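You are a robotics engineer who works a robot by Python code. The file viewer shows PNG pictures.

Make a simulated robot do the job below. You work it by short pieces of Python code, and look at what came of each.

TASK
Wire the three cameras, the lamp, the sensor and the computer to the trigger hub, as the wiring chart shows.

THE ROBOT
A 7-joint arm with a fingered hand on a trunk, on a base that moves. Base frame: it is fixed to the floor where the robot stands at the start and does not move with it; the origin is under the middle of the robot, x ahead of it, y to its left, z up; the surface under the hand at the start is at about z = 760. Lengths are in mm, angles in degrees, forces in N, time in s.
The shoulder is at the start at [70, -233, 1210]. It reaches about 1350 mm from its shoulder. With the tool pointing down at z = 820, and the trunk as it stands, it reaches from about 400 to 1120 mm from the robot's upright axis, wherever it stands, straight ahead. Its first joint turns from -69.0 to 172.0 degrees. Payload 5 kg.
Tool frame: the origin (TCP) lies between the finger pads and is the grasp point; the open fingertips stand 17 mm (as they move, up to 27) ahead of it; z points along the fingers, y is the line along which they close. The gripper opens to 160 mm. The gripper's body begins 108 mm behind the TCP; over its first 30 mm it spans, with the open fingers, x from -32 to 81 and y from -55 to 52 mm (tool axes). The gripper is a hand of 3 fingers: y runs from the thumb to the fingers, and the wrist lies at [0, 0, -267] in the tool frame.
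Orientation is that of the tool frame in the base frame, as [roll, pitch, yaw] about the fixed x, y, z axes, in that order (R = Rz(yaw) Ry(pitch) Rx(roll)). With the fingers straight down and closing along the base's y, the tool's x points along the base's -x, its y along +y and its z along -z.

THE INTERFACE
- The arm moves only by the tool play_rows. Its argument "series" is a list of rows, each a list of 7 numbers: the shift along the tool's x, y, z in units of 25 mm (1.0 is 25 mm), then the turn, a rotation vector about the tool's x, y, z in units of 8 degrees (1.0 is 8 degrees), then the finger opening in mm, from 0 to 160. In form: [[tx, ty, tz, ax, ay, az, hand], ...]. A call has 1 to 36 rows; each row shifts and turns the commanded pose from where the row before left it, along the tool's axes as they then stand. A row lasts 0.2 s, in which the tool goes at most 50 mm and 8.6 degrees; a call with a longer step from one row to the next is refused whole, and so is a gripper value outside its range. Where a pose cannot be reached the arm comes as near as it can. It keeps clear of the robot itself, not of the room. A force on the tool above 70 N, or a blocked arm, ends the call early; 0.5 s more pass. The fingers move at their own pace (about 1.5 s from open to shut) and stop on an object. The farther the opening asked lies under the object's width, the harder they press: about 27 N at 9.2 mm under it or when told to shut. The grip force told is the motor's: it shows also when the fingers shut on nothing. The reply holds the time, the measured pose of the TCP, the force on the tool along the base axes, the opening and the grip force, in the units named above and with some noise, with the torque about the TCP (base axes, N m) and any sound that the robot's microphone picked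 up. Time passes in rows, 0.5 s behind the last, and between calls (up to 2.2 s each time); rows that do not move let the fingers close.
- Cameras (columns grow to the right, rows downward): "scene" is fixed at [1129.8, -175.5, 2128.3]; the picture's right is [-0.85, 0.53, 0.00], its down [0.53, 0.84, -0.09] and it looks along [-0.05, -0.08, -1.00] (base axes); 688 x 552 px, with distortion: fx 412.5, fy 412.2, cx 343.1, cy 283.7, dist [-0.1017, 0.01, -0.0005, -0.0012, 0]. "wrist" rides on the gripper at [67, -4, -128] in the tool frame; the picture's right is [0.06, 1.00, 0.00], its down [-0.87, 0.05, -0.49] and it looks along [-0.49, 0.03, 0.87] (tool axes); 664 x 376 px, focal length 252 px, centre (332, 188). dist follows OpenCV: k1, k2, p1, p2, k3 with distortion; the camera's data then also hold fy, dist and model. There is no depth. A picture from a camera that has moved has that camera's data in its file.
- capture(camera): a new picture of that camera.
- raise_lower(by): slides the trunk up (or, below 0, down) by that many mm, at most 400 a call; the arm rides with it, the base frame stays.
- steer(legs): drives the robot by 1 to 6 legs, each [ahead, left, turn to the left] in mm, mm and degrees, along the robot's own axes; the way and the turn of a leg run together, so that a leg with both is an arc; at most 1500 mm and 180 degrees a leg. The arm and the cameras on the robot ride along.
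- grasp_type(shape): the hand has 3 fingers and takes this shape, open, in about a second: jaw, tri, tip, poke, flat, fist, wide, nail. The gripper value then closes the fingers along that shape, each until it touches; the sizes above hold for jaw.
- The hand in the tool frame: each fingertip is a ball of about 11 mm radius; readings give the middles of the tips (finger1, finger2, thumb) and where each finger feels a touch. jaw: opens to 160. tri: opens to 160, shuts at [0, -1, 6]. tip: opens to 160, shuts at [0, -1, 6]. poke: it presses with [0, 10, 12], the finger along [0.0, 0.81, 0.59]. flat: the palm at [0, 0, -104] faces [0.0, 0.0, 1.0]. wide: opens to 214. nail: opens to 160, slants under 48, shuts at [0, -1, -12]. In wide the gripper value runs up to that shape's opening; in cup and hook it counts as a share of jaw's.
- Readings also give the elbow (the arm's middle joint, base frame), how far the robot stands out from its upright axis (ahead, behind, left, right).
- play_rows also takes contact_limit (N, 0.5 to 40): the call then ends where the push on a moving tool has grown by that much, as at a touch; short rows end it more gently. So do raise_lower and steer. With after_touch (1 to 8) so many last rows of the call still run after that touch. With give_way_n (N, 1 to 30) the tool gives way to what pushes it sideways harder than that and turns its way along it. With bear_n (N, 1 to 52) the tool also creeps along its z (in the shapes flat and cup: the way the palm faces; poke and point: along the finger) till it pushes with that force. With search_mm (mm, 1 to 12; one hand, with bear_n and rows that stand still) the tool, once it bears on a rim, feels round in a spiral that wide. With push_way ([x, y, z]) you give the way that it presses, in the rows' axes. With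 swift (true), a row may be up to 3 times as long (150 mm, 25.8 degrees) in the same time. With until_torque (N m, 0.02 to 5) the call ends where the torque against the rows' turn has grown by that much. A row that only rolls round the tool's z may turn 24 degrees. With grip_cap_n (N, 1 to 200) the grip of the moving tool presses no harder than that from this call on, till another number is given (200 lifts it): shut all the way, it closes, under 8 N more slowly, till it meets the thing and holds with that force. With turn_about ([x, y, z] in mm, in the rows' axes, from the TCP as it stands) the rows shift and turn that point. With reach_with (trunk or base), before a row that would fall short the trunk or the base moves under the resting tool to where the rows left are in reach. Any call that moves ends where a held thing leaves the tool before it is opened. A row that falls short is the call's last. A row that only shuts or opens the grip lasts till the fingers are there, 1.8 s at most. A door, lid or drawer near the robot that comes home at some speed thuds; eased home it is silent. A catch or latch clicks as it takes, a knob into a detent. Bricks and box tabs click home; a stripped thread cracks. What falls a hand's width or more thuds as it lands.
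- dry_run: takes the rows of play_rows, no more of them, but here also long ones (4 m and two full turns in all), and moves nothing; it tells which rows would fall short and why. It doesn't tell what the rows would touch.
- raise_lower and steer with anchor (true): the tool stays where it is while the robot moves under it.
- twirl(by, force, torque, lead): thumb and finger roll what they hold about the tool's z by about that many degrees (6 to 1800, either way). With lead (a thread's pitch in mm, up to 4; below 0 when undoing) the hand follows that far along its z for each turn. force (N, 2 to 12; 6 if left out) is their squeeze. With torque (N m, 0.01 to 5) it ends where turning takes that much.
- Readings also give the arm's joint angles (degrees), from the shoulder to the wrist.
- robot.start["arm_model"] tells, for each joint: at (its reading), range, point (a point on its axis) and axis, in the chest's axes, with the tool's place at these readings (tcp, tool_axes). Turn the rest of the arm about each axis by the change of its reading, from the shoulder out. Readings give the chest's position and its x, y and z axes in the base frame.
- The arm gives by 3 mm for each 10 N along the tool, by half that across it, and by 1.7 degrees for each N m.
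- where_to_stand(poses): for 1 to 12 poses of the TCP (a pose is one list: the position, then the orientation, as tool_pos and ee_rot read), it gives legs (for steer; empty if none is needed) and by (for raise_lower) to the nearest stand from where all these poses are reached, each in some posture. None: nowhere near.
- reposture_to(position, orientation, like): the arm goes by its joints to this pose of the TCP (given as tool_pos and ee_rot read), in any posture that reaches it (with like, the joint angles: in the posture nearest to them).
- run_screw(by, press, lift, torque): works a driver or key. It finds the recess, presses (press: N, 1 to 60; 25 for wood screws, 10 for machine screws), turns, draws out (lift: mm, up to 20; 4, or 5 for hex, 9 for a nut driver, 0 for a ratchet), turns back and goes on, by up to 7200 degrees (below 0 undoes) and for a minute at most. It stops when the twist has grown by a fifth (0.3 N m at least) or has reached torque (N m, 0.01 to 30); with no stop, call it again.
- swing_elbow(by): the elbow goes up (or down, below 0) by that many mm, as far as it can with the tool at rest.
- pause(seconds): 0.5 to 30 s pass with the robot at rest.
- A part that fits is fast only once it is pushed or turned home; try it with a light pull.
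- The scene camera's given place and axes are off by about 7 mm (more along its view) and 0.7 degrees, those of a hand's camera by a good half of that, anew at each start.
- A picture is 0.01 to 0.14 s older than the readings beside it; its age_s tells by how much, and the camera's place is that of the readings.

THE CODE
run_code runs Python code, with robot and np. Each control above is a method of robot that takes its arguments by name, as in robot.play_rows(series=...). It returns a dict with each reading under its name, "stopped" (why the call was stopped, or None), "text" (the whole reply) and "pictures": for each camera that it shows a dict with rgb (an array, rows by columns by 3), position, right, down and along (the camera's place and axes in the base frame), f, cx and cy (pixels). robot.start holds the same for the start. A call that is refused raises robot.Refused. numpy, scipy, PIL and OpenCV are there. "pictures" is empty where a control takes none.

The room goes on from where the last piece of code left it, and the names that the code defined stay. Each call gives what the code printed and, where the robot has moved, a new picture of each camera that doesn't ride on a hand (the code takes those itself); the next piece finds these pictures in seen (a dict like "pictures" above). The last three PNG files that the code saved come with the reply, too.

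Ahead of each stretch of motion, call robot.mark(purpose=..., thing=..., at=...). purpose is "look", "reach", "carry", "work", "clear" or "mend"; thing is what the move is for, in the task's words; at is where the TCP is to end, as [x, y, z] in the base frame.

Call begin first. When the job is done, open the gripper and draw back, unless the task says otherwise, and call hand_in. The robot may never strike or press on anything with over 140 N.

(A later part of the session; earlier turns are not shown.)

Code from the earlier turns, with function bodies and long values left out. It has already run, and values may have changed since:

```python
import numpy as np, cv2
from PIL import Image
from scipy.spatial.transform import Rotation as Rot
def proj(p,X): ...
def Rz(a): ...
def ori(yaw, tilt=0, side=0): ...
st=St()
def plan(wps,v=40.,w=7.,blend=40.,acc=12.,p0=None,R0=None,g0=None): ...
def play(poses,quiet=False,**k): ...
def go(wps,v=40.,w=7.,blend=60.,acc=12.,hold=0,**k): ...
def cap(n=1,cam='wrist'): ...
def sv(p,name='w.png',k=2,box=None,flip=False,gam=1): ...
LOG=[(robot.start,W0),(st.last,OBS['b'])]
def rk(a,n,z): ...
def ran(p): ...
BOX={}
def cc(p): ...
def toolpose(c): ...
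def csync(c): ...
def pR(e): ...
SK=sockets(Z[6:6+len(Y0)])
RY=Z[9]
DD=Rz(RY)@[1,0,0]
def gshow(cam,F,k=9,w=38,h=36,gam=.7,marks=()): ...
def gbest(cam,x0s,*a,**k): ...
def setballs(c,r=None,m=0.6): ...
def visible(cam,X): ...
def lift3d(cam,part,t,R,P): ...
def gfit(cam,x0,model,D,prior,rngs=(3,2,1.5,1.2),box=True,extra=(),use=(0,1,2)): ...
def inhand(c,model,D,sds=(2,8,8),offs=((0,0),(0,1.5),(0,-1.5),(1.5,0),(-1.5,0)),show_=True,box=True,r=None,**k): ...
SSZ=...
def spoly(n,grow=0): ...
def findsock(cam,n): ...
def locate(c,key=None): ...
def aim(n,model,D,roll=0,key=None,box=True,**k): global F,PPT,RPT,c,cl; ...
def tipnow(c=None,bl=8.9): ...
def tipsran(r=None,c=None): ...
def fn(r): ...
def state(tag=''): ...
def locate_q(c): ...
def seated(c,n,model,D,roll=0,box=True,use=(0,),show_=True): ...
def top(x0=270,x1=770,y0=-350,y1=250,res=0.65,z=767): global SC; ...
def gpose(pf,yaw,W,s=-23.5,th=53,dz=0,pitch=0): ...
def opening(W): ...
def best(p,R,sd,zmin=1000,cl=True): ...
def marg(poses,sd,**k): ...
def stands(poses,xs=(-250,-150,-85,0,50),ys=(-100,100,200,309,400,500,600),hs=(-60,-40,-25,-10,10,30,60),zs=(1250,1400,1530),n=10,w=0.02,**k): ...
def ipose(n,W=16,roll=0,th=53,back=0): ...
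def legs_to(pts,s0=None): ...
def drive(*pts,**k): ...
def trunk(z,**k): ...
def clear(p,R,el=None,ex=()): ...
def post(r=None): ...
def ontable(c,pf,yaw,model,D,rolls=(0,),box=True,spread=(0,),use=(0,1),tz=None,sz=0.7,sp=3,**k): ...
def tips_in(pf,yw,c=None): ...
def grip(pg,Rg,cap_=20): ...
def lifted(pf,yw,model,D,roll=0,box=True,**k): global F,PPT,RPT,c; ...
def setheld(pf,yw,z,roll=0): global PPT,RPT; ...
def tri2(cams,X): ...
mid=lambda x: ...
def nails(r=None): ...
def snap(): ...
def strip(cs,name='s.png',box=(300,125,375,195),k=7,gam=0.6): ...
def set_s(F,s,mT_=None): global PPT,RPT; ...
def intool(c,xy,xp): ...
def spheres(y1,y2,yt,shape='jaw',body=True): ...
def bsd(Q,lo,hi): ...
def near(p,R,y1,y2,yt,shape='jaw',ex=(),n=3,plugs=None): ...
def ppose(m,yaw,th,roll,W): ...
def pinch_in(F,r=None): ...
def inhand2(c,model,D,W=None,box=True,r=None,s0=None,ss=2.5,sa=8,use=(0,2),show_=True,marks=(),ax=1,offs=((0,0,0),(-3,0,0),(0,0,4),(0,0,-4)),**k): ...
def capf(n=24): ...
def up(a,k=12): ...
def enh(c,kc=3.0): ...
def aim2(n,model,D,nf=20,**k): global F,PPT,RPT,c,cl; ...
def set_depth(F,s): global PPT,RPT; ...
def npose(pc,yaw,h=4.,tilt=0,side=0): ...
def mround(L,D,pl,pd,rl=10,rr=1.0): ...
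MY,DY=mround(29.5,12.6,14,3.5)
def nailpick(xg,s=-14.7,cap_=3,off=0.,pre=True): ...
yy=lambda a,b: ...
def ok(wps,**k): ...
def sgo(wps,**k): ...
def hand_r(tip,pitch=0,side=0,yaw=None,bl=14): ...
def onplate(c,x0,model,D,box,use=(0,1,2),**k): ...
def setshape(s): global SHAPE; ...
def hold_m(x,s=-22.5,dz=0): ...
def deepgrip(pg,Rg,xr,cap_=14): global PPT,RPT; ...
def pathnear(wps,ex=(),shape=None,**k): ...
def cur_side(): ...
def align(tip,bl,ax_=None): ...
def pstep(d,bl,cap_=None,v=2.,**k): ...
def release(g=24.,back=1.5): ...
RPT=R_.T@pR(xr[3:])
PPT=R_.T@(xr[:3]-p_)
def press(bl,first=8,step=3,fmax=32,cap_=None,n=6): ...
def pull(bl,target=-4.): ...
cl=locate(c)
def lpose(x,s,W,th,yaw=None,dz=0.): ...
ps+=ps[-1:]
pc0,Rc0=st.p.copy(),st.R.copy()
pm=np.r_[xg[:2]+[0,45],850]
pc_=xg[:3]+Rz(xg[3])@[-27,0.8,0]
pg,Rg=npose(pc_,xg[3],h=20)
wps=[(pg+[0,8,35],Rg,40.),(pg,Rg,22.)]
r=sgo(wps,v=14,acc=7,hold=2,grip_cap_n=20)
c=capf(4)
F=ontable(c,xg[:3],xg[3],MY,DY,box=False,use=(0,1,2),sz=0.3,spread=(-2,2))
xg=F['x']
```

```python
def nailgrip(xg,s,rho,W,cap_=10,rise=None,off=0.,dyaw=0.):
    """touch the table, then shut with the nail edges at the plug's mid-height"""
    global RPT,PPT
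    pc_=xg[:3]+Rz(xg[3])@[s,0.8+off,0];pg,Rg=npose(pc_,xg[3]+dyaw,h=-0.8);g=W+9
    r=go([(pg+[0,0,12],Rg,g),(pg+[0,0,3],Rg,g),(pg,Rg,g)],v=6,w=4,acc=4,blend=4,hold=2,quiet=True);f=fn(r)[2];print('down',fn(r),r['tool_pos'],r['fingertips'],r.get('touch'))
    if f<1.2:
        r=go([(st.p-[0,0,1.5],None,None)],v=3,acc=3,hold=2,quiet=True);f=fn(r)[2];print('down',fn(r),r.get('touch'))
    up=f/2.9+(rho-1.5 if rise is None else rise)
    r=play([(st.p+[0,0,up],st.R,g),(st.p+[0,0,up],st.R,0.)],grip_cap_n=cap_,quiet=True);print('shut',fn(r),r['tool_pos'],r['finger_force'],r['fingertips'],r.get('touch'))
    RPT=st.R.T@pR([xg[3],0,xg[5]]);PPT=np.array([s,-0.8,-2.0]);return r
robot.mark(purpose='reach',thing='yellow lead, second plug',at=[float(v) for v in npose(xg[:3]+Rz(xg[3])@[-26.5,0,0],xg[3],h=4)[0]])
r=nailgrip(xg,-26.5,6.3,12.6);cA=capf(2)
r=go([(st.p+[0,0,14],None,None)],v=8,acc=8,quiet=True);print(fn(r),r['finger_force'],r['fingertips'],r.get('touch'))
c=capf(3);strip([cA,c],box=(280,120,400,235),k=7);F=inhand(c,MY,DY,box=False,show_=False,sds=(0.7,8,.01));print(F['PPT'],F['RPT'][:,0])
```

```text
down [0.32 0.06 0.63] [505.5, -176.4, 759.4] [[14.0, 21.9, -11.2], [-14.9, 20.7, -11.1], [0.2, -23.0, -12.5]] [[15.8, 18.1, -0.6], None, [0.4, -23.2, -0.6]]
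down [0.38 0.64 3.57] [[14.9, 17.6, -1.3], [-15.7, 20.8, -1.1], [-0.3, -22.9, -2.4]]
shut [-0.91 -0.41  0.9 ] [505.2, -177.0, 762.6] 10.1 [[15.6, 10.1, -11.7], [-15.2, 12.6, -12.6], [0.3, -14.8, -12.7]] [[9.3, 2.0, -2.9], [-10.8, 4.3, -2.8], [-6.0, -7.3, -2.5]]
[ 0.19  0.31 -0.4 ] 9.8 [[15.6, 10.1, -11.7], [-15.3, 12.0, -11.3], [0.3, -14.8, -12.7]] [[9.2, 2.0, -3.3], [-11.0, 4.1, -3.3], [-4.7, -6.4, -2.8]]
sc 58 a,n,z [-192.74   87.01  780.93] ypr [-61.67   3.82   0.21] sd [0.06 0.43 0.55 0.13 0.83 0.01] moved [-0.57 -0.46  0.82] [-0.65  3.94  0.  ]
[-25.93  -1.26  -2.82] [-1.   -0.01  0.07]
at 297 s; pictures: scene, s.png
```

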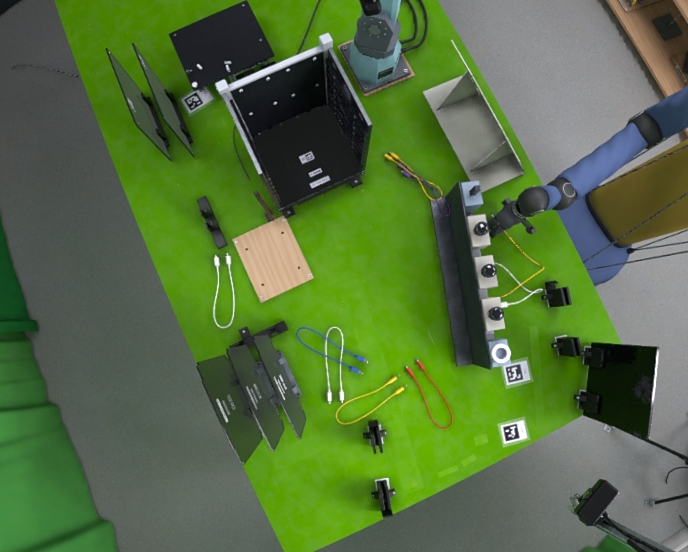

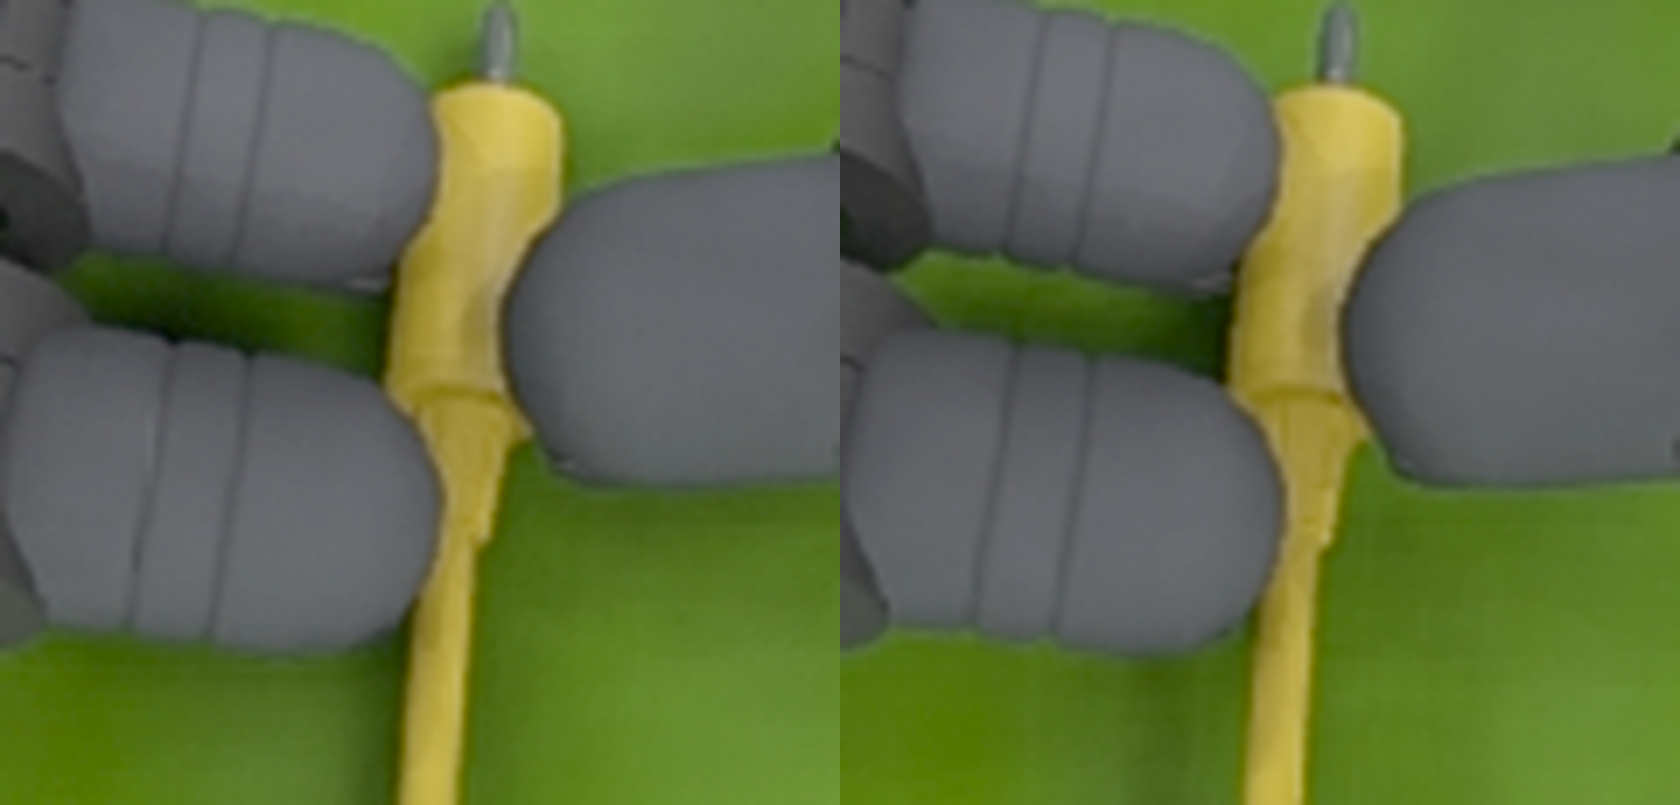

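```python
RPT,PPT=F['RPT'],F['PPT'];csync(c);S_=SK['A_TRIG']
pa,Ra=hand_r(S_-DD*10,side=-10)
wps=[(st.p+[-8,6,70],ori(-70,12),None),hand_r(rk(-40,75,945),pitch=-15,yaw=RY-10)+(None,),hand_r(rk(125,40,950),pitch=-8,side=-10)+(None,),(pa,Ra,None)]
print(pathnear(wps,v=32,blend=50));print(near(*hand_r(S_+DD*14,side=-10),10,12,-15,'nail'))
robot.mark(purpose='carry',thing='yellow plug to CAM A TRIG',at=[float(v) for v in pa])
r=sgo(wps,v=32,blend=50,acc=8,hold=2);print(fn(r),r['fingertips'],r.get('touch'));post()
def aim3(n,model,D,box=False,nf=3,use=(0,1,2),sds=(0.7,8,.01),**k):
    global RPT,PPT,c,cl,F
    c=capf(nf);LOG.append((st.last,c));sv(c,'w.png',2,flip=True);cl=locate(c);vg=cc(cl);pT,RT=toolpose(cl);setballs(cl)
    R0=RT@RPT;t0=pT+RT@PPT;e0=Rot.from_matrix(R0).as_euler('ZYX',degrees=True)
    T=(np.array(st.last['touch'][1])+st.last['touch'][2])/2
    def pri(x):
        R=pR(x[3:]);m=R.T@(pT+RT@np.array([T[0],T[1],NZ])-x[:3]);up=R.T@(-RT[:,2])
        return [(R0.T@(x[:3]-t0))[0]/sds[0],(x[3]-e0[0])/sds[1],(x[4]-e0[1])/sds[1],(x[5]-e0[2])/sds[2],(m[1:]@up[1:]-k.get('above',0.))/0.6]
    F=gbest(vg,[np.r_[t0,e0],np.r_[t0+[0,0,1.5],e0+[0,-4,0]],np.r_[t0-[0,0,1.5],e0+[0,4,0]]],model,D,pri,box=box,use=use);x=F['x']
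    RPT,PPT=RT.T@pR(x[3:]),RT.T@(x[:3]-pT);F.update(RPT=RPT,PPT=PPT,cam=vg);csync(cl)
    Image.fromarray(gshow(vg,F,marks=proj(vg,spoly(n))[:-1] if len(SSZ[n])>1 else proj(vg,SK[n]),w=34,h=50,k=8)).save('f.png')
    print('sc %.0f'%F['sc'],'ypr',x[3:]-[RY,0,0],'sd',F['sd'],'PPT',PPT,RPT[:,0]);print('tip minus socket (a,n,z)',ran(x[:3]+pR(x[3:])@[D[3],0,0])-ran(SK[n]))
NZ=-2.6
aim3('A_TRIG',MY,DY)
```

```text
[('A_DATA', (9.8, 'th0.75')), ('hub', (25.5, 'f22.0')), ('tops', (25.5, 'f21.0')), ('table', (29.0, 'f10.0'))]
[(1.5, 'tops', 'f21.0'), (3.0, 'A_DATA', 'th0.75'), (14.4, 'lens240', 'f22.0')]
18 clear (53, 'lens124') | every row is in reach
t 301.1 pos [678.6, 94.5, 901.0] rot [-170.0, 3.8, 157.3] F [-0.3, -0.8, -0.2] M [0.01, -0.01, 0.0] w 3.0 gf 10.0 stop None
[ 0.14  0.14 -0.63] [[15.6, 10.1, -11.7], [-13.2, 12.6, -12.4], [0.3, -14.8, -12.7]] [[9.0, 1.6, -2.1], [-10.5, 3.6, -3.3], [-4.9, -7.4, -3.2]]
q [28.7, -3.5, -25.2, 79.1, -2.4, -111.1, -41.2] elbow [218.3, -80.5, 1059.2] clear (55, 'lens124')
sockets ['A_TRIG', 'H_D1', 'H_D3', 'H_SENS', 'H_LINK'] shift [-0.58 -1.82  0.54  0.03 -0.02  0.11] res 0.1282217220025359
sc 53 ypr [ 0.37 -4.37 -9.93] sd [0.3  0.19 0.38 0.14 0.62 0.01] PPT [-26.17  -1.32  -3.07] [-1.   -0.02 -0.01]
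tip minus socket (a,n,z) [ 0.17 12.83  0.32]
at 301 s; pictures: scene, w.png, f.png
```

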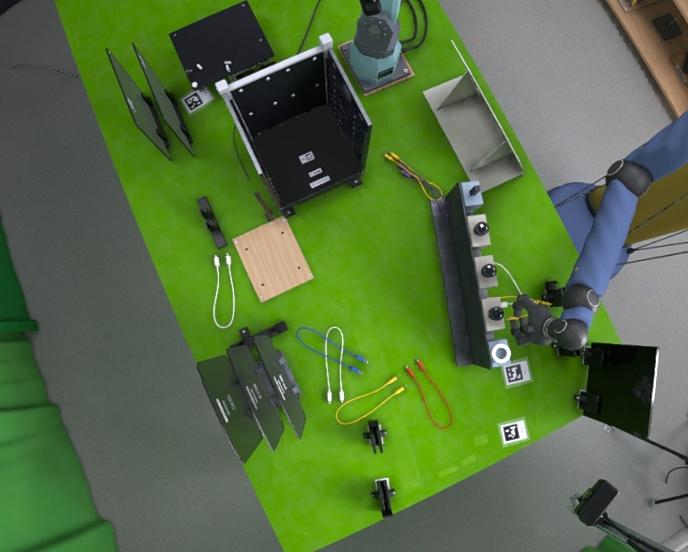

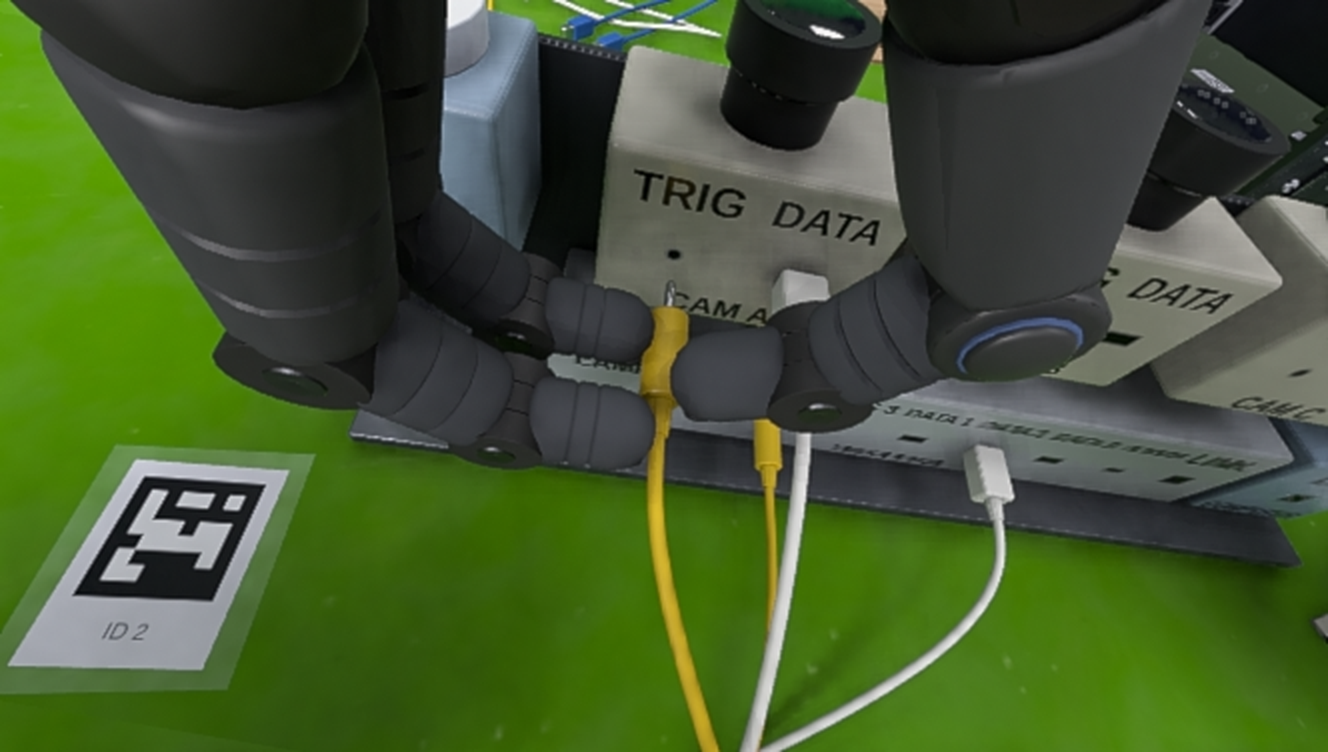

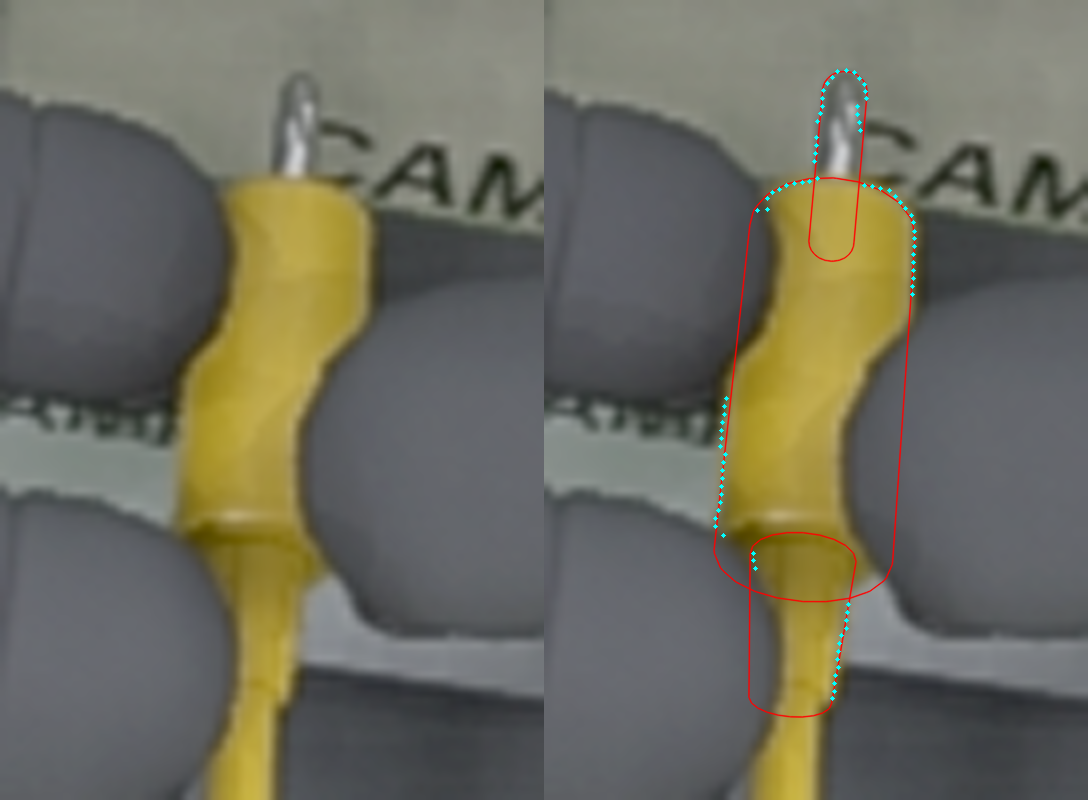

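```python
tl=np.radians(2);axd=DD*np.cos(tl)+[0,0,np.sin(tl)]
p1,R1=align(S_-DD*2,14,axd);p2,R2=align(S_+DD*6,14,axd)
print(near(*align(S_+DD*14,14,axd),10,12,-15,'nail'));ok([(p1,R1,None),align(S_+DD*20,14,axd)+(None,)],v=5)
robot.mark(purpose='work',thing='yellow plug into CAM A TRIG',at=[float(v) for v in align(S_+DD*14,14,axd)[0]])
r=go([(p1,R1,None)],v=5,w=3,acc=3,hold=1,quiet=True)
aim3('A_TRIG',MY,DY)
```

```text
[(1.1, 'tops', 'f21.0'), (3.3, 'A_DATA', 'th0.75'), (12.3, 'lens240', 'f22.0')]
7 clear (34, 'lens124') | every row is in reach
sockets ['B_DATA', 'H_T3', 'H_D1', 'H_D3', 'H_SENS', 'H_LINK'] shift [-0.56 -0.34  1.13  0.01 -0.04  0.11] res 0.12761501442778922
sc 60 ypr [  1.2  -10.69  -9.73] sd [0.27 0.18 0.38 0.14 0.59 0.01] PPT [-25.58  -1.43  -5.04] [-0.99 -0.03 -0.16]
tip minus socket (a,n,z) [0.5  2.48 4.02]
at 302 s; pictures: scene, w.png, f.png
```

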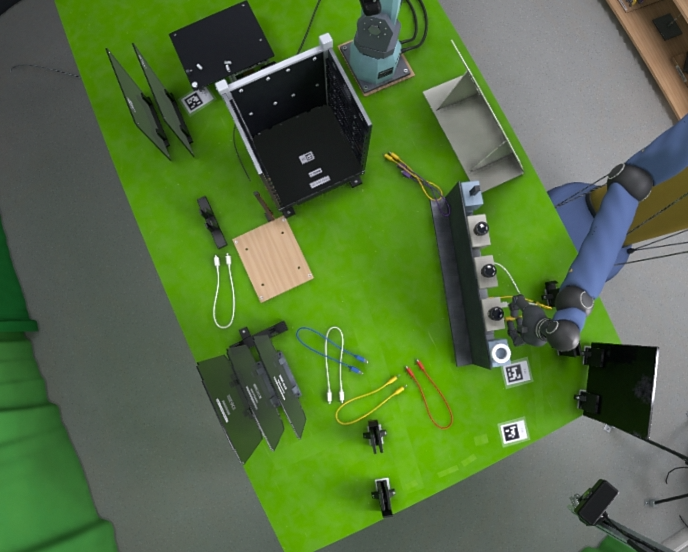

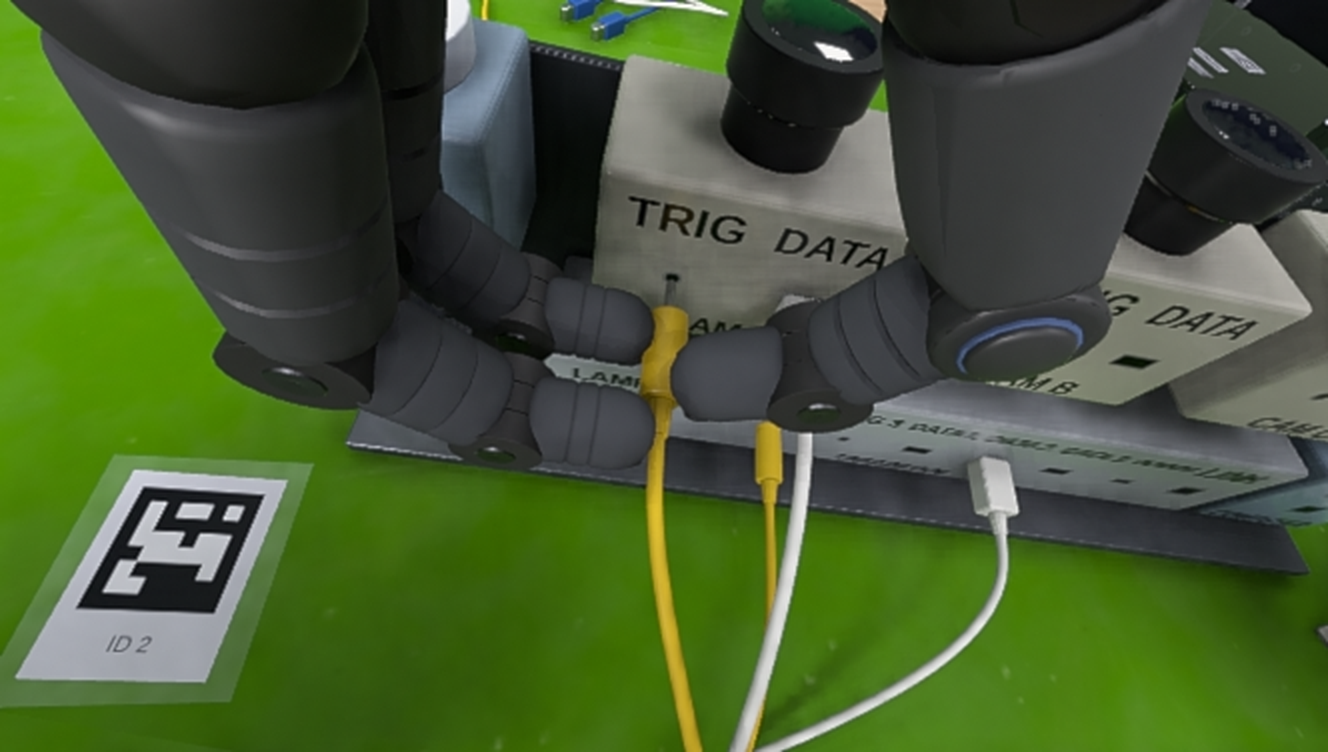

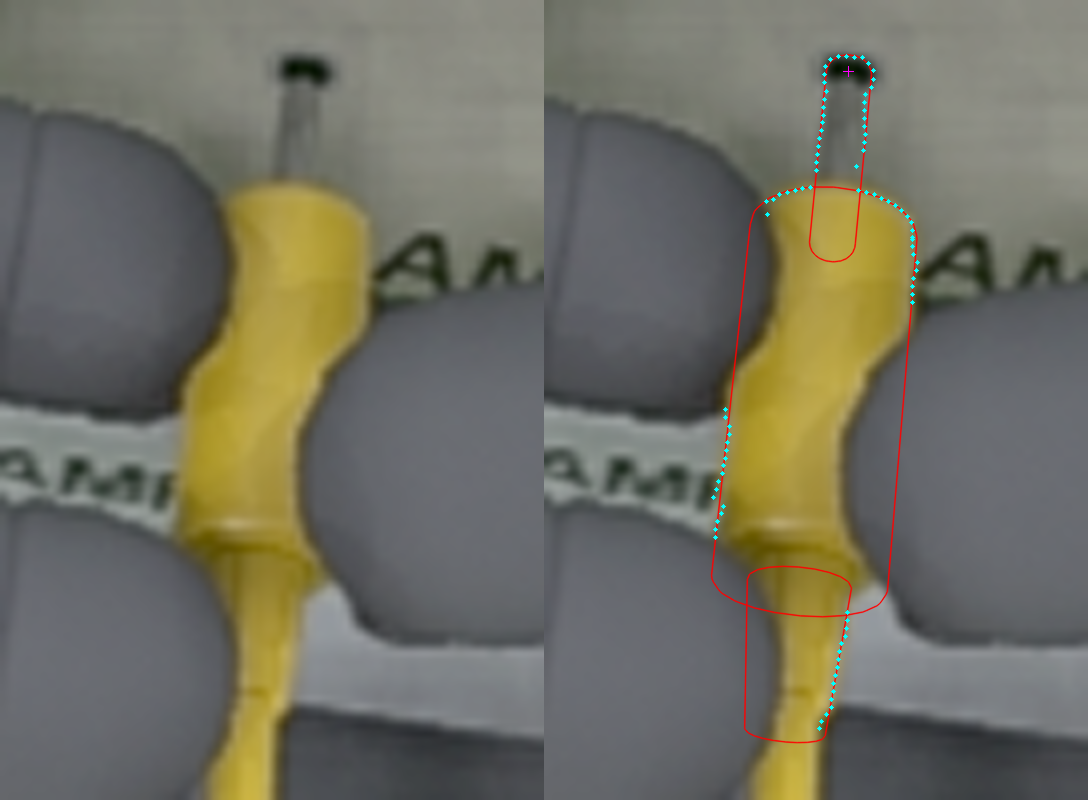

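```python
def setRP(ax,ppt):
    global RPT,PPT
    ax=np.array(ax,float);ax/=np.linalg.norm(ax);u=np.array([0,0,-1.]);u-=ax*(u@ax);u/=np.linalg.norm(u);RPT=np.c_[ax,np.cross(u,ax),u];PPT=np.array(ppt,float)
setRP([-1,-0.02,-0.01],[-26.17,-1.32,-3.07]);print(ran(tipnow(None,14))-ran(S_))
p1,R1=align(S_-DD*1.2,14,axd);p2,R2=align(S_+DD*7,14,axd)
r=go([(p1,R1,None),(p2,R2,None)],v=1.5,acc=1.5,blend=0.5,hold=2,contact_limit=4.5,grip_cap_n=16,quiet=True);print(fn(r),r['finger_force'],r['fingertips'],r.get('touch'))
c=capf(3);cl=locate_q(c);print('tip if not slipped',ran(tipnow(cl,14))-ran(S_));strip([LOG[-1][1],c],box=(300,140,365,250),k=8)
```

```text
[ 0.07  1.61 -0.05]
time_s: 303.7
tool_pos: [691.6, 85.9, 902.9]
ee_rot: [-170.2, 1.2, 156.9]
wrist_force: [-2.1, 1.2, -0.5]
moment: [0.0, 0.01, 0.01]
width: 1.2
finger_force: 15.5
shape: nail
fingertips: [[14.9, 9.5, -11.6], [-13.2, 12.6, -12.4], [0.3, -14.8, -12.7]]
touch: [[8.9, 1.7, -0.8], [-11.2, 3.6, -2.6], [-2.5, -6.0, -2.0]]
joint angles: [30.2, -4.8, -22.0, 76.0, -2.6, -111.7, -43.2]
elbow: [229.8, -66.9, 1066.2]
joints allow a turn about the tool's z of: [250.0, -100.0]
trunk travel left (down, up): [-921.0, 19.0]
robot x, y, heading: [-151.4, 103.6, -0.1]
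stands out: [912.0, 280.0, 280.0, 310.0]
chest position: [-142.0, 102.2, 1529.9]
chest axes: [[1.0, -0.0012, -0.0043], [0.0012, 1.0, 0.0015], [0.0043, -0.0015, 1.0]]
stopped in row 4: the force on the tool changed by as much as was asked; the commanded pose now lies on the row's line, as far along as the tool got
[ 0.24  2.41 -0.5 ] 15.5 [[14.9, 9.5, -11.6], [-13.2, 12.6, -12.4], [0.3, -14.8, -12.7]] [[8.9, 1.7, -0.8], [-11.2, 3.6, -2.6], [-2.5, -6.0, -2.0]]
tip if not slipped [-0.26 -2.24  0.19]
at 304 s; pictures: scene, s.png
```

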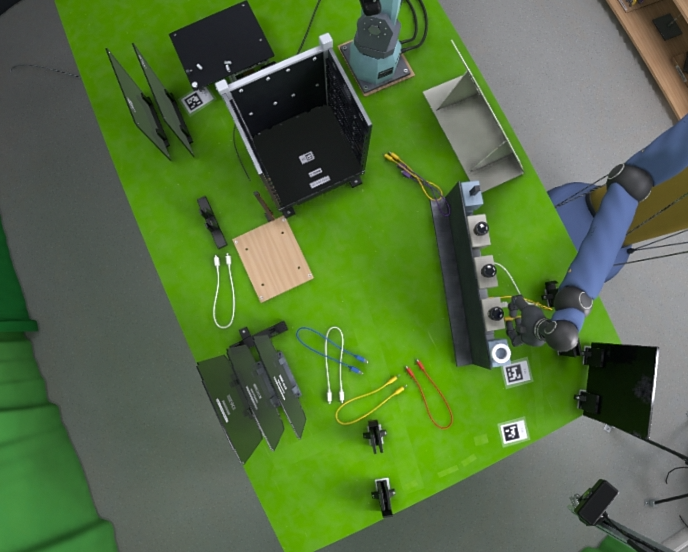

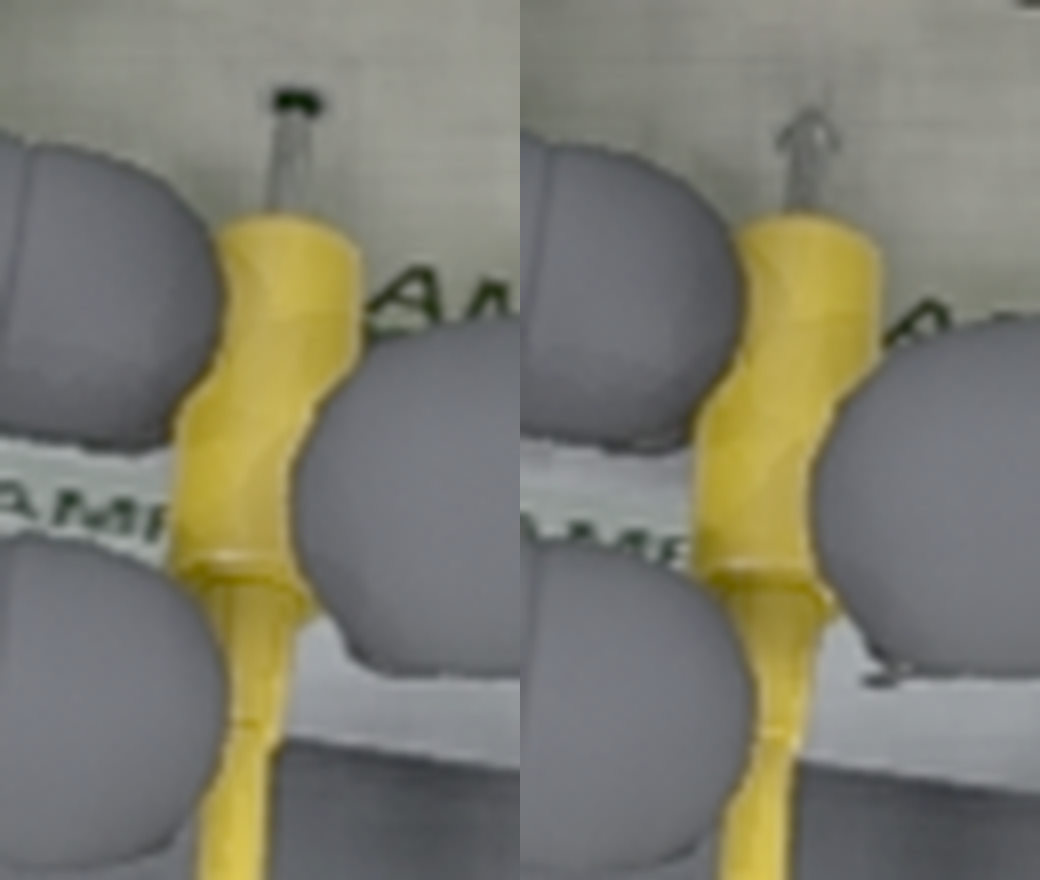

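```python
st.p,st.R=p2-DD*4.0,R2
cs=[pstep(5,14,20)]
if fn(st.last)[1]<9: cs+=press(14,first=9,step=3,fmax=24,n=5)
strip(cs[-4:],box=(300,140,365,250),k=6)
```

```text
t 304.8 F [-0.6  7.6 -1. ] gf 20.4 depth [ 0.4 -5.6  0. ] f2 [161.3  19.9 912.6] [[9.2, 1.7, -1.0], [-11.6, 4.5, -3.2], [-2.9, -8.0, -1.8]] None
t 306.4 F [-0.2 21.7 -1.5] gf 19.9 depth [ 1.3 -9.3 -0.4] f2 [162.1  16.2 912.1] [[9.4, 2.2, -1.5], [-10.4, 4.5, -2.7], [-5.7, -7.8, -1.9]] None
t 307.4 F [ 1.8 21.4 -1.7] gf 20.0 depth [ 0.9 -9.5 -0.6] f2 [161.1  15.6 910.9] [[9.0, 2.7, 0.0], [-10.3, 4.1, -2.9], [-5.5, -7.3, -1.6]] None
t 308.3 F [ 1.3 21.7 -1.6] gf 19.4 depth [  0.  -11.6  -3.2] f2 [160.2  13.5 908.3] [[9.6, 2.7, 0.3], [-10.2, 3.9, -3.3], [-5.2, -6.5, -2.3]] None
t 309.3 F [ 2.  22.2 -1.7] gf 19.5 depth [  3.1 -20.1   0.7] f2 [163.5   4.9 912.2] [[8.6, 2.8, 0.0], [-10.0, 4.5, -3.5], [-4.9, -6.6, -2.2]] None
t 310.2 F [ 1.7 23.  -1.7] gf 20.0 depth [  2.5 -21.5   0.7] f2 [164.1   3.7 911.8] [[9.5, 2.9, 0.7], [-11.2, 3.7, -2.8], [-5.1, -7.1, -2.2]] None
t 311.1 F [ 2.5 21.3 -2.1] gf 20.0 depth [  3.2 -26.5   0.1] f2 [164.8  -1.3 911.2] [[9.3, 3.1, 0.0], [-11.2, 3.4, -4.0], [-4.7, -7.2, -1.3]] None
at 311 s; pictures: scene, s.png
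```

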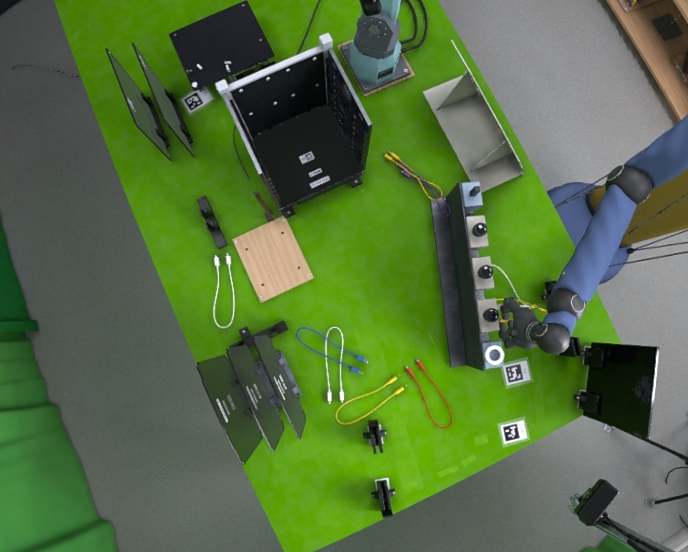

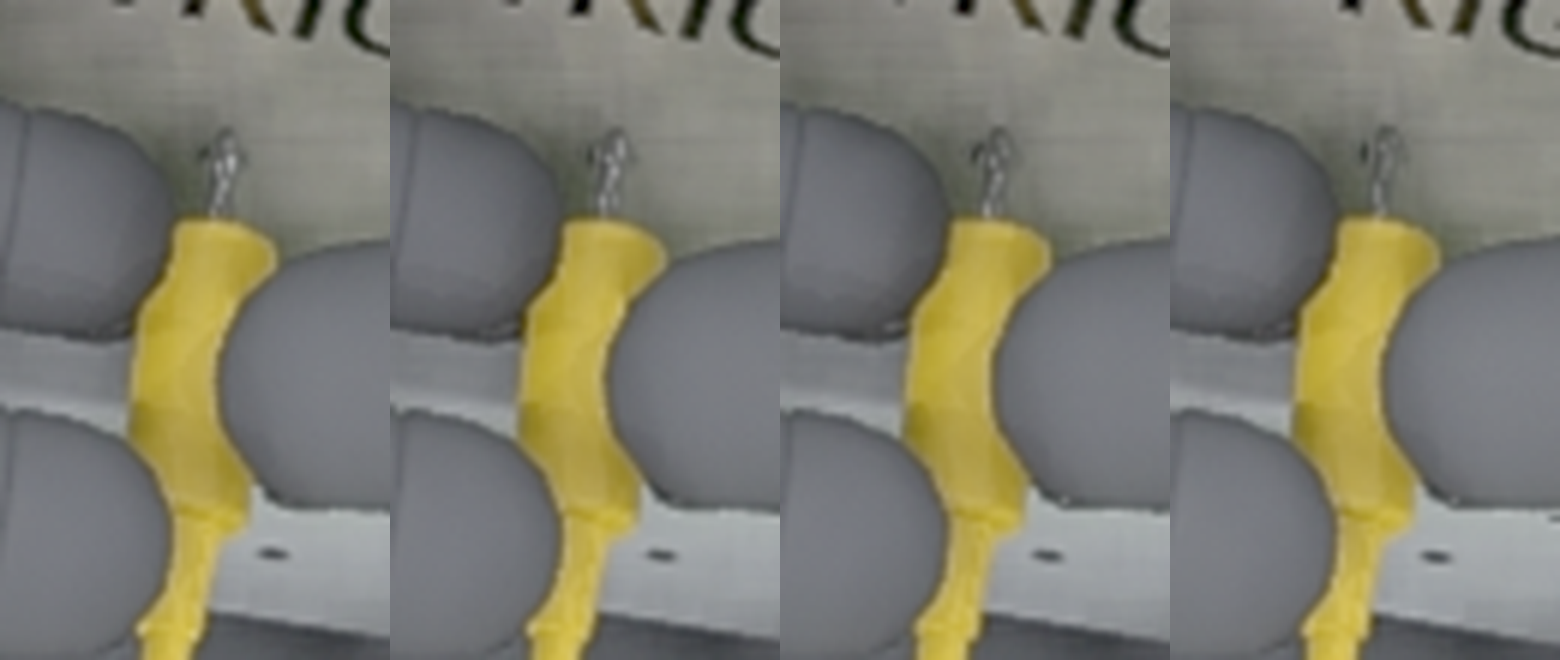

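```python
robot.mark(purpose='mend',thing='yellow plug jammed on the rim of CAM A TRIG',at=[float(v) for v in st.p-DD*20])
r=go([(st.p-DD*20,None,None)],v=6,acc=4,hold=2,grip_cap_n=12);print(fn(r),r['fingertips'],r.get('touch'))
c=capf(8);LOG.append((st.last,c));sv(c,'w.png',2.5,flip=True)
print({k:v[2].round(2).tolist() for k,v in BOX.items() if k in('rack','lens0','holder1')})
```

```text
t 312.4 pos [700.1, 83.7, 903.1] rot [-170.1, 1.2, 156.9] F [-0.3, 0.1, 0.0] M [0.01, -0.01, -0.01] w 0.4 gf 8.3 stop None
[ 0.19 -0.06 -0.48] [[15.6, 9.9, -11.3], [-15.4, 12.2, -10.8], [-0.2, -14.6, -13.7]] [[8.7, 2.8, -0.9], [-12.2, 3.3, -4.0], [-4.3, -6.9, -3.2]]
{'rack': [[0.91, 0.41, 0.0], [-0.41, 0.91, -0.0], [-0.0, 0.0, 1.0]], 'lens0': [[0.91, 0.41, 0.0], [-0.41, 0.91, -0.0], [-0.0, 0.0, 1.0]], 'holder1': [[0.91, 0.41, 0.0], [-0.41, 0.91, -0.0], [-0.0, 0.0, 1.0]]}
at 312 s; pictures: scene, w.png
```

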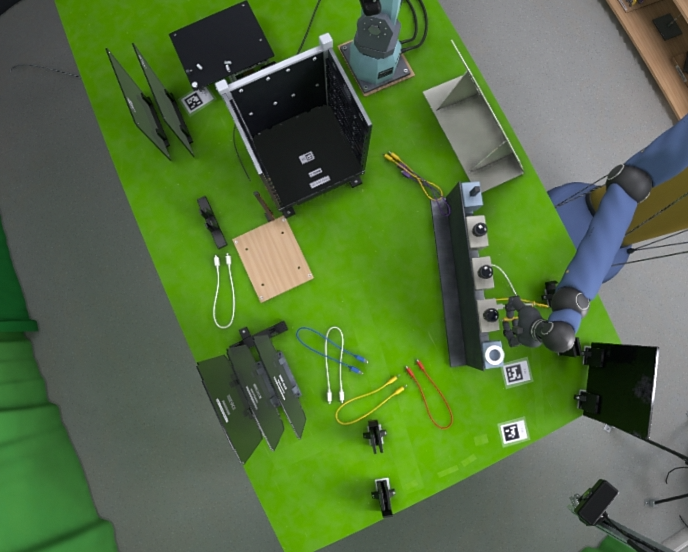

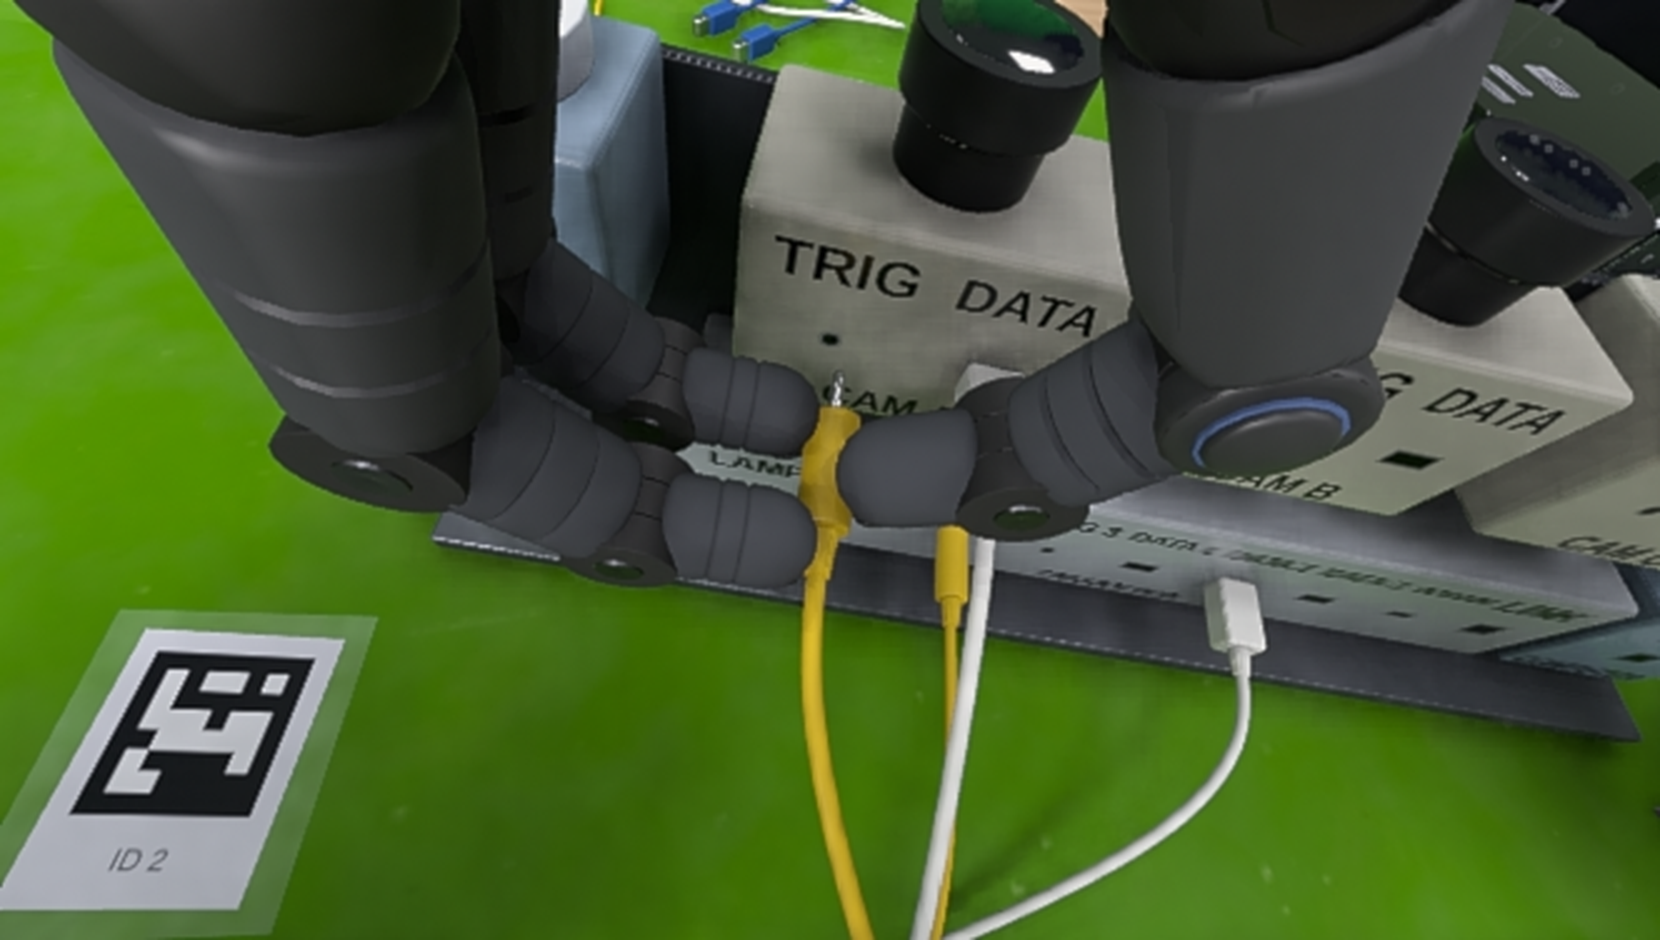

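```python
import inspect
c=capf(12);sv(c,'w.png',2.5,flip=True)
sc_=cap(8,'scene');sv(sc_,'s.png',2)
```

```text
at 312 s; pictures: w.png, s.png
```

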